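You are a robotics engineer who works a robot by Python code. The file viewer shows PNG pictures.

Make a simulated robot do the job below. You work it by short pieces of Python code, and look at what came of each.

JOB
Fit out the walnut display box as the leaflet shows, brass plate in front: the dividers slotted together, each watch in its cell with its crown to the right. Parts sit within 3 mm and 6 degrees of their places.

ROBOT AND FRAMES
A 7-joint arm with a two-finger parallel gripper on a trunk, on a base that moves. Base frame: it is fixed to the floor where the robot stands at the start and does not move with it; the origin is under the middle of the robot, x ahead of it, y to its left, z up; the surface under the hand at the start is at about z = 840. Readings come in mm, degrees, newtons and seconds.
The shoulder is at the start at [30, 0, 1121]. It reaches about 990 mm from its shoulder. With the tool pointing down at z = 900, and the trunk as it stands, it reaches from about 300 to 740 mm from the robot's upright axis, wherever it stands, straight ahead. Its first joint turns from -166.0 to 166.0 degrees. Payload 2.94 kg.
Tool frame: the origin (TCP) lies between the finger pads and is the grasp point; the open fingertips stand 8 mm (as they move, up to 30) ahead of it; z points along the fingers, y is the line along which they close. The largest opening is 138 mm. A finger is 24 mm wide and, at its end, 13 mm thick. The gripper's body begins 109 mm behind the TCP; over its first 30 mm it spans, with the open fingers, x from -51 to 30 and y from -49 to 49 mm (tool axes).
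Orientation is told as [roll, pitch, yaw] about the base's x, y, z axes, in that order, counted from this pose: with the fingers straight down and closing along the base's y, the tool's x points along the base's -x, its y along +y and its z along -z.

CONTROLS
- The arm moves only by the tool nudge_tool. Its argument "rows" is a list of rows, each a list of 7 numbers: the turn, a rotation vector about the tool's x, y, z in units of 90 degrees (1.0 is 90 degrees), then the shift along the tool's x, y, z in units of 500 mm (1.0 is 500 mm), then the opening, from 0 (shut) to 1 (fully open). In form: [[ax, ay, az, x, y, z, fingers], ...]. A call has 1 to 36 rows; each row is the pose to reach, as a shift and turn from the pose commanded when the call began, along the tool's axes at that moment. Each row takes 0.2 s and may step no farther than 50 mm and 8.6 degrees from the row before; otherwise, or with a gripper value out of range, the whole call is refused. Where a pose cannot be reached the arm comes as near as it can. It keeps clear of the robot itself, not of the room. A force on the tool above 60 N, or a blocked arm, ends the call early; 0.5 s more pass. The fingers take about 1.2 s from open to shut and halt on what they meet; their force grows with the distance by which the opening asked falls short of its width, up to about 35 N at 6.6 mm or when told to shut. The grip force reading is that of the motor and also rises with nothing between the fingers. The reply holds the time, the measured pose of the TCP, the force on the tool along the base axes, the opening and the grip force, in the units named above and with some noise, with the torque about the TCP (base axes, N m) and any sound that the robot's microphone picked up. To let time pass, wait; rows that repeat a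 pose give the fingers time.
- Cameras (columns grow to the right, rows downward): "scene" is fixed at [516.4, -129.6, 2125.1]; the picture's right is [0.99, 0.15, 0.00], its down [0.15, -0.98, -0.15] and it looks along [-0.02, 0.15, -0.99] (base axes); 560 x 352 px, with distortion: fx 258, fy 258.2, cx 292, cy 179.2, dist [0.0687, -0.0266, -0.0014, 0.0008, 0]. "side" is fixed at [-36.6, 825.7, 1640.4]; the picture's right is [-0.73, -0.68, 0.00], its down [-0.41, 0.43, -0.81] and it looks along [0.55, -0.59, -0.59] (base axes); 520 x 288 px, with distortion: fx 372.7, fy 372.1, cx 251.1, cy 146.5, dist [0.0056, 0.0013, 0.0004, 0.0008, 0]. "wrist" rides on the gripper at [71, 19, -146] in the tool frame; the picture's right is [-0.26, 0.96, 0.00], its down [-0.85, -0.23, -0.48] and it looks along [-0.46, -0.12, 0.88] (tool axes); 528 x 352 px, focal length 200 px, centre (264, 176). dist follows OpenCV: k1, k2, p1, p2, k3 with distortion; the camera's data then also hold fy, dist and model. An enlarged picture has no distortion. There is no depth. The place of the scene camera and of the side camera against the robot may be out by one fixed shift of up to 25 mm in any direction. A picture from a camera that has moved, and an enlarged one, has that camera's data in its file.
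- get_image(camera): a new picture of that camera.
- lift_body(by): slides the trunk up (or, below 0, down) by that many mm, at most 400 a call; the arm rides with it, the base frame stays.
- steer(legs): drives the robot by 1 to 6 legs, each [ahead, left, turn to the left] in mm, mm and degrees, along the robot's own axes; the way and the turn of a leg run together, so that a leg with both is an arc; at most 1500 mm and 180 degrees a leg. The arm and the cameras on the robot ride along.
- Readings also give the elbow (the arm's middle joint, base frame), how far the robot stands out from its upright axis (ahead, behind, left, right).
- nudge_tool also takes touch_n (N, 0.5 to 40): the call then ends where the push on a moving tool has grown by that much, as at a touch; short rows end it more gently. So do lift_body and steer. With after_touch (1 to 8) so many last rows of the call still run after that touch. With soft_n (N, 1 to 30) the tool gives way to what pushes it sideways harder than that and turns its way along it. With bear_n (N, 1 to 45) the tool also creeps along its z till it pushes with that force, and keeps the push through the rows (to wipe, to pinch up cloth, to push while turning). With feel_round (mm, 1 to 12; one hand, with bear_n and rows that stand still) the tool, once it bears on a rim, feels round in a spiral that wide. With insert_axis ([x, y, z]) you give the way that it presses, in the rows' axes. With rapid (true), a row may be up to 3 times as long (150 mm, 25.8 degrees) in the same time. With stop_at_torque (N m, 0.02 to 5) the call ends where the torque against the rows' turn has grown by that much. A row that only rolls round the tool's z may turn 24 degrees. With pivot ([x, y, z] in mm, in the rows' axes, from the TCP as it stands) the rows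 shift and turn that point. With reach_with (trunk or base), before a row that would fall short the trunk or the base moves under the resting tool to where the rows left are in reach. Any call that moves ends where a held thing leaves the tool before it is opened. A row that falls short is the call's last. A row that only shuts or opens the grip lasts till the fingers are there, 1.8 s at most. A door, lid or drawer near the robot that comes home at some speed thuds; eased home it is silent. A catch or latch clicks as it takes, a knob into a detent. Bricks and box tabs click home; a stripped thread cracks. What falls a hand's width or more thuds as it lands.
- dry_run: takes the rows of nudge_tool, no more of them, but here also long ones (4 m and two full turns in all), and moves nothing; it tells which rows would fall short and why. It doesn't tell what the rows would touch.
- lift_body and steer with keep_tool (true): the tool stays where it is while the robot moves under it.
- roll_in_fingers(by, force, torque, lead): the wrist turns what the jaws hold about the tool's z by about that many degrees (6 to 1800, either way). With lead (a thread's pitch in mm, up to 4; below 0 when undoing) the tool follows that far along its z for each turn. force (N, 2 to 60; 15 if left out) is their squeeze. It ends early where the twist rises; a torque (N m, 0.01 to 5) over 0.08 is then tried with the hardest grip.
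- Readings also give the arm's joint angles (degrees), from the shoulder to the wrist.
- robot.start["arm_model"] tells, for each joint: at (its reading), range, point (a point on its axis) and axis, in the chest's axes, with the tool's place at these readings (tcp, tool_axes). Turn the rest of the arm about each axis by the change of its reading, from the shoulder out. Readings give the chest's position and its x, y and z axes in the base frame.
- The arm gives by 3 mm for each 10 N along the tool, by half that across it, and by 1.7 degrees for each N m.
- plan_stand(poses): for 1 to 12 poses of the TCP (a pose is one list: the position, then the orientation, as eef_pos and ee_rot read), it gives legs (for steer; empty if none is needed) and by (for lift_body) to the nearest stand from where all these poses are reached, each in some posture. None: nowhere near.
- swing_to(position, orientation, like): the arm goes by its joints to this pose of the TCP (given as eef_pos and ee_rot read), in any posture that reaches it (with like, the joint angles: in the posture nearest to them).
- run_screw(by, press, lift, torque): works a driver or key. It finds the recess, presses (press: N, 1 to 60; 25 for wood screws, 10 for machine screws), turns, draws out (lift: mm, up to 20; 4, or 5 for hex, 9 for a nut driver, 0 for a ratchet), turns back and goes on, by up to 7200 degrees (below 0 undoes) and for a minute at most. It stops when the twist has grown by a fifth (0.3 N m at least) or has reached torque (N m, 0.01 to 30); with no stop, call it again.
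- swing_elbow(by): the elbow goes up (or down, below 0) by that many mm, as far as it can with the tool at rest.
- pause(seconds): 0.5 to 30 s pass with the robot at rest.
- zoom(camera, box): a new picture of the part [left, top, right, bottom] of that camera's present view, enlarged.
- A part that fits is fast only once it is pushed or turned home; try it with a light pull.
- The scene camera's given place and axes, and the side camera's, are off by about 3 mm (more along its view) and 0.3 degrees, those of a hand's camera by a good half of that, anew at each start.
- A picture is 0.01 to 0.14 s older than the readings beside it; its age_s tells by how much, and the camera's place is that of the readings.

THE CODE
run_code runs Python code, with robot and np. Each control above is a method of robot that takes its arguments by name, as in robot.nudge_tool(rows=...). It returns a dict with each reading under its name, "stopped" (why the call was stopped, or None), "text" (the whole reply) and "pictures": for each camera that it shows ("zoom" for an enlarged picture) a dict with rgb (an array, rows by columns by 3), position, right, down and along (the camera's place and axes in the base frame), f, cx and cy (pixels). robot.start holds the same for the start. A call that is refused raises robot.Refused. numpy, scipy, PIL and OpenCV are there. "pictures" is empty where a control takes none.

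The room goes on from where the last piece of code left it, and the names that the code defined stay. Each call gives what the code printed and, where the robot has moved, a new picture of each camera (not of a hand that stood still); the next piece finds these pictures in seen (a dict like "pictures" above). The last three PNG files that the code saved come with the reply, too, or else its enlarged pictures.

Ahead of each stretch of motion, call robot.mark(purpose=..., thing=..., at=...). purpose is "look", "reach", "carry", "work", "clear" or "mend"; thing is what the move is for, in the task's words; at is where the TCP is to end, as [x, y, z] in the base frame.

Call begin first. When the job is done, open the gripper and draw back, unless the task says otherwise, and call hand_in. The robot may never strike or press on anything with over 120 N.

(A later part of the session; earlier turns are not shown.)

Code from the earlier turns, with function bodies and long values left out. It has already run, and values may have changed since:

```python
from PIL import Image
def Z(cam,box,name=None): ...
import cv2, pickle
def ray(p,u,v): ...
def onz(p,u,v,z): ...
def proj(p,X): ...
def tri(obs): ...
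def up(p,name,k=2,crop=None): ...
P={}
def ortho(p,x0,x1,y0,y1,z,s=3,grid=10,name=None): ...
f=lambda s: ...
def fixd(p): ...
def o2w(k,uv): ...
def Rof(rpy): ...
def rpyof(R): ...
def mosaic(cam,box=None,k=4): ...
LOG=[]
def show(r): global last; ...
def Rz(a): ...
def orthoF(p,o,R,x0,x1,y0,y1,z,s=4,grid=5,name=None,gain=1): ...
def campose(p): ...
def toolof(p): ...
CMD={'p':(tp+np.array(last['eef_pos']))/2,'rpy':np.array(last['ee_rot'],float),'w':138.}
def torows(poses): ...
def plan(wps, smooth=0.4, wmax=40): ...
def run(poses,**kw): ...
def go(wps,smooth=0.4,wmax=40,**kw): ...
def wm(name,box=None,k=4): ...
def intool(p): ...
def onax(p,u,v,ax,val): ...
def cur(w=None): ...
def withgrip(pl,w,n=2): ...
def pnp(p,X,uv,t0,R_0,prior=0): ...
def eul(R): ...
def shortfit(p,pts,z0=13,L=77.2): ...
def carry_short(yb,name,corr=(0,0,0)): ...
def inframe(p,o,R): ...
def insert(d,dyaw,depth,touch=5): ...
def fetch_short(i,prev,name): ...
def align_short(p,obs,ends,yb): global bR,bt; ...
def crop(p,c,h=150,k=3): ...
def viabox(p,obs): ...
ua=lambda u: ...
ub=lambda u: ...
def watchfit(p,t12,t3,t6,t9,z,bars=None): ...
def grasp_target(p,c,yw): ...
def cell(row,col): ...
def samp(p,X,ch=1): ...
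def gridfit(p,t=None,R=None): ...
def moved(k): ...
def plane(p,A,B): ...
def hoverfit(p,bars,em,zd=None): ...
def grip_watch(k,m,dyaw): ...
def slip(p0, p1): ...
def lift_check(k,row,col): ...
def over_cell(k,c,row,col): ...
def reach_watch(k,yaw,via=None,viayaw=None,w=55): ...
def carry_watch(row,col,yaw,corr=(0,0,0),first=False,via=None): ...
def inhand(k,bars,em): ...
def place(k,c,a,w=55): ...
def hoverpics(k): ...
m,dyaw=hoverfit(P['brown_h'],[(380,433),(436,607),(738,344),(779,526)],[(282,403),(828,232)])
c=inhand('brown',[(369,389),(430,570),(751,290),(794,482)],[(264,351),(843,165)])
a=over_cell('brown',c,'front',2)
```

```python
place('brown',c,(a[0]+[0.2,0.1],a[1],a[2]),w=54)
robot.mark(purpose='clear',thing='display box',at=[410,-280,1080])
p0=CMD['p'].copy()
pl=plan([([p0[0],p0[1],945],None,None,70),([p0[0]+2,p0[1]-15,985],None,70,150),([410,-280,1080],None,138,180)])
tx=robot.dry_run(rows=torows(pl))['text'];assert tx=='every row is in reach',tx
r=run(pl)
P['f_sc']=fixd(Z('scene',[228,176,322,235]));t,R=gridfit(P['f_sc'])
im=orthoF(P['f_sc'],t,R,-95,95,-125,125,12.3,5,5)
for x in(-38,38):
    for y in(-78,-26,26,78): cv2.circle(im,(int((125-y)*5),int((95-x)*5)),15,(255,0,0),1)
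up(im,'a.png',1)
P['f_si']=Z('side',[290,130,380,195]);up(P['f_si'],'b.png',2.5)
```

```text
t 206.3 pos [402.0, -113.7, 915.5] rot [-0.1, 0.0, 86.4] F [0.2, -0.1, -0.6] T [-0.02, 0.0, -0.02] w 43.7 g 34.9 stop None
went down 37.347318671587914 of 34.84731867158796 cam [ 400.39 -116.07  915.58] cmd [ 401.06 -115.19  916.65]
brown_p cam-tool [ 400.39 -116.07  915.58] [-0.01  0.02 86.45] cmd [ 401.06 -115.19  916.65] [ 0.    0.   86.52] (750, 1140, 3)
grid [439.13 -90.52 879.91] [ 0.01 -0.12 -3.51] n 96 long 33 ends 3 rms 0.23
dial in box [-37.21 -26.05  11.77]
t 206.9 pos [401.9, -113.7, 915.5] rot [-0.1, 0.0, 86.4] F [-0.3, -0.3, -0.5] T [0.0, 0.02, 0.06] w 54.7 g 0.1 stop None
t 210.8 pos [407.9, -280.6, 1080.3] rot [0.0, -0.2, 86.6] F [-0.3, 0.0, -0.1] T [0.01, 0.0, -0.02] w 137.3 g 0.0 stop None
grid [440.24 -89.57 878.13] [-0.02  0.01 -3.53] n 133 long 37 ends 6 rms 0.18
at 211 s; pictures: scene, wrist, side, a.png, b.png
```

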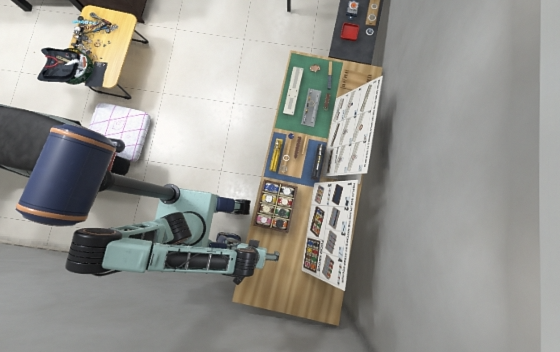

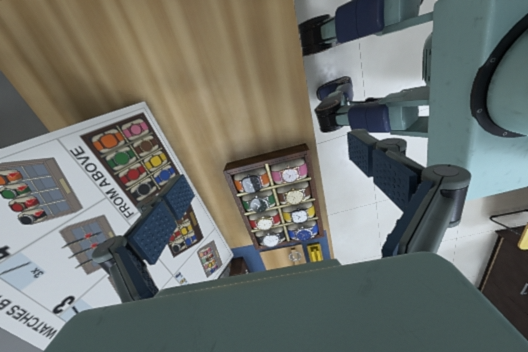

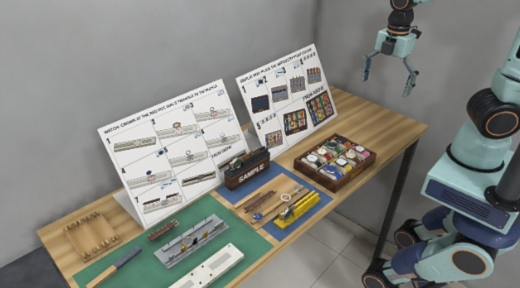

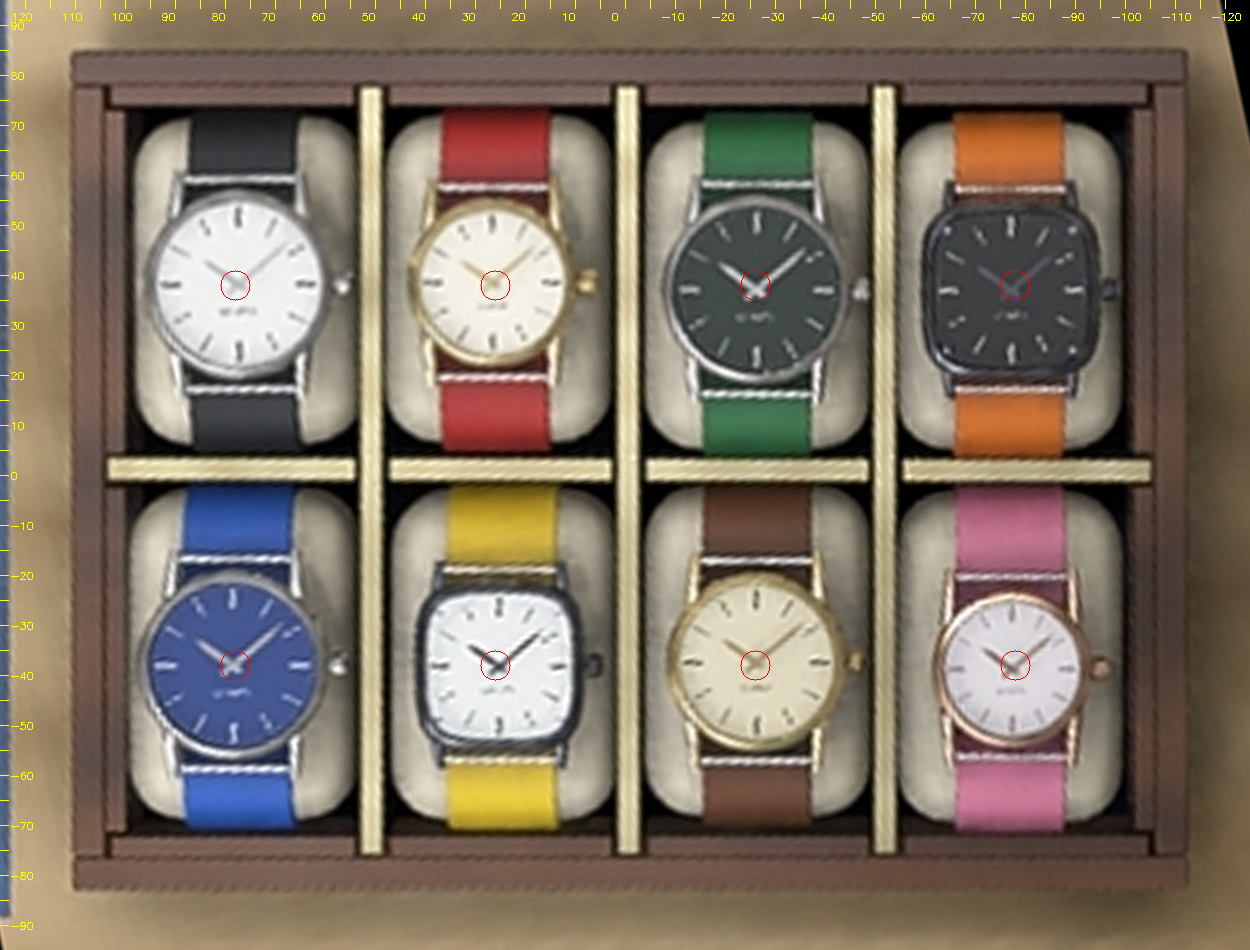

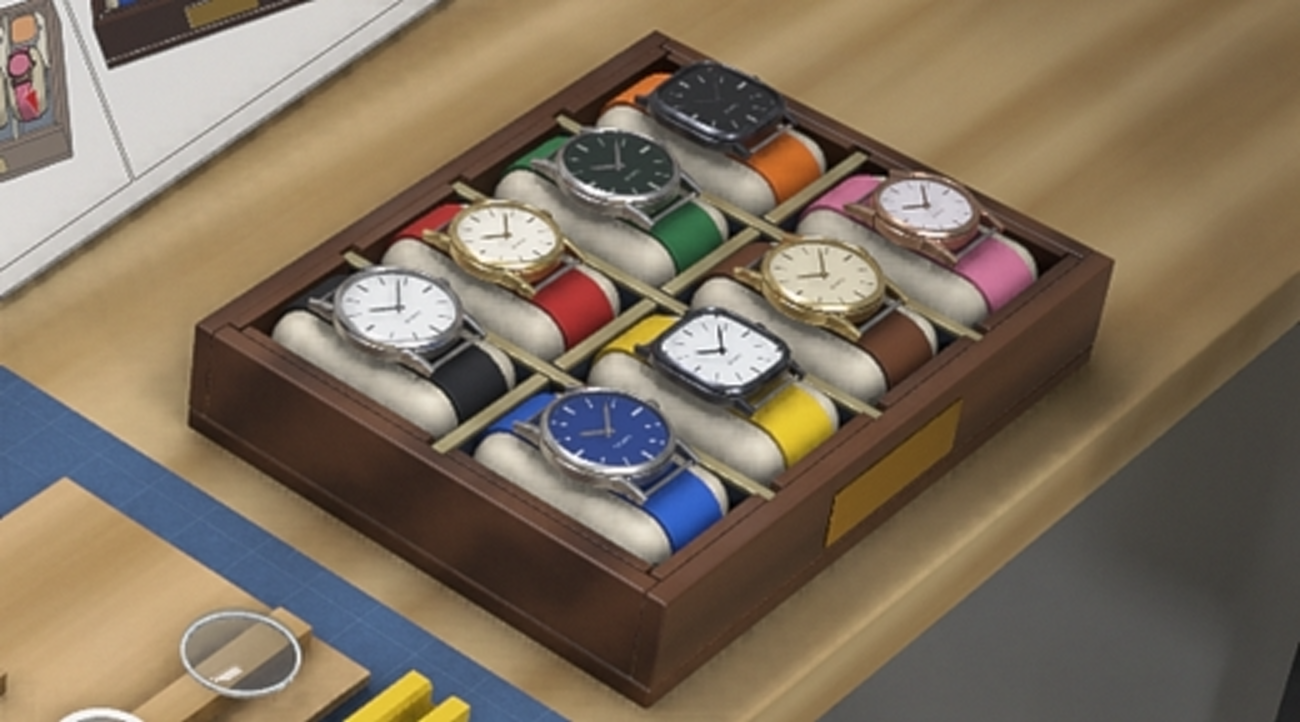

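```python
A=inframe(P['f_sc'],t,R);S=inframe(fixd(P['f_si']),t,R)
F={'black':((238,285),(399,308)),'red':((492,283),(507,235)),'green':((756,290),(617,164)),'orange':((1011,290),(718,98)),'blue':((232,665),(609,430)),'yellow':((499,666),(723,349)),'brown':((756,662),(823,274)),'pink':((1013,668),(926,204)),
'cross1':((371,469),(548,373)),'cross2':((628,469),(662,297)),'cross3':((885,469),(768,225))}
for k,(u,v) in F.items():
    X,e=tri([(A,*proj(A,[95-u[1]/5,125-u[0]/5,12.3])),(S,v[0]/2.5,v[1]/2.5)]);print(k,X,e)
n=mosaic('scene',[228,45,390,330],6)
Image.fromarray(cv2.resize(np.hstack([P['msc0']['rgb'],n['rgb']]),None,fx=0.65,fy=0.65,interpolation=cv2.INTER_AREA)).save('a.png')
print([ (l['t'],[x for x in l['text'].split('\n') if 'sound' in x or 'heard' in x]) for l in LOG if 'sound' in l['text'] or 'heard' in l['text']])
```

```text
black [37.19 76.74 13.5 ] [1.06, 1.06]
red [37.53 25.95 13.73] [1.13, 1.13]
green [ 36.35 -26.66  14.28] [0.89, 0.89]
orange [ 36.14 -77.7   14.43] [1.14, 1.14]
blue [-38.84  77.84  13.91] [1.21, 1.21]
yellow [-39.09  24.49  13.93] [1.26, 1.26]
brown [-38.18 -26.73  13.6 ] [1.08, 1.08]
pink [-39.43 -78.11  13.83] [1.16, 1.16]
cross1 [-0.46 51.68 -2.66] [0.7, 0.7]
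cross2 [-1.19 -0.86 -2.01] [1.62, 1.62]
cross3 [ -1.61 -53.1   -1.72] [2.12, 2.12]
[]
at 211 s; pictures: a.png
```

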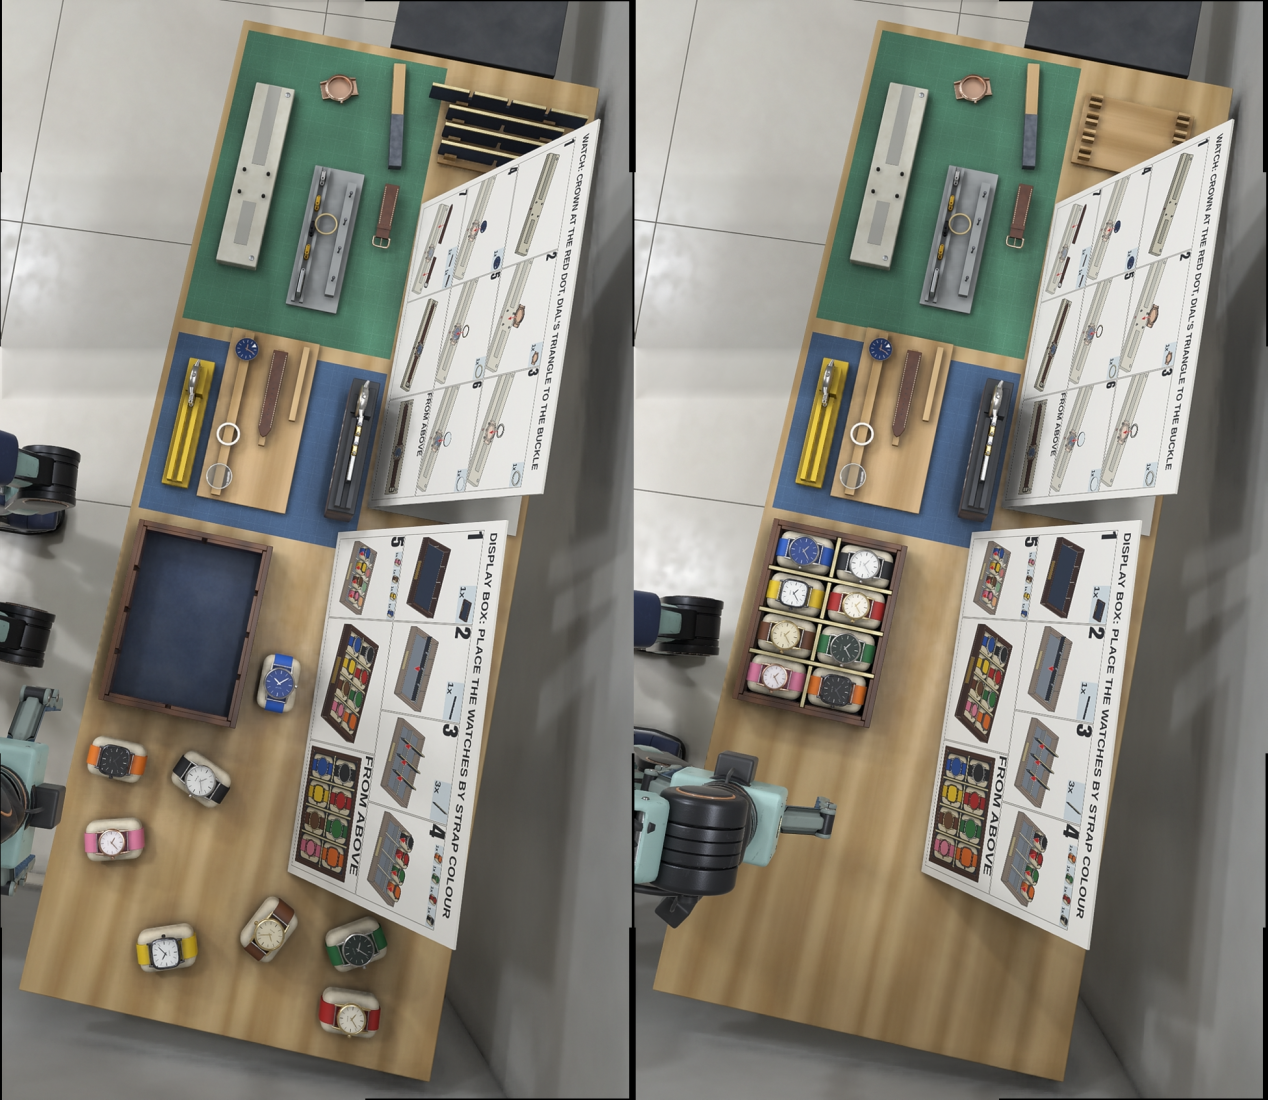

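Request:
hand_in()

```text
Handed in.
```

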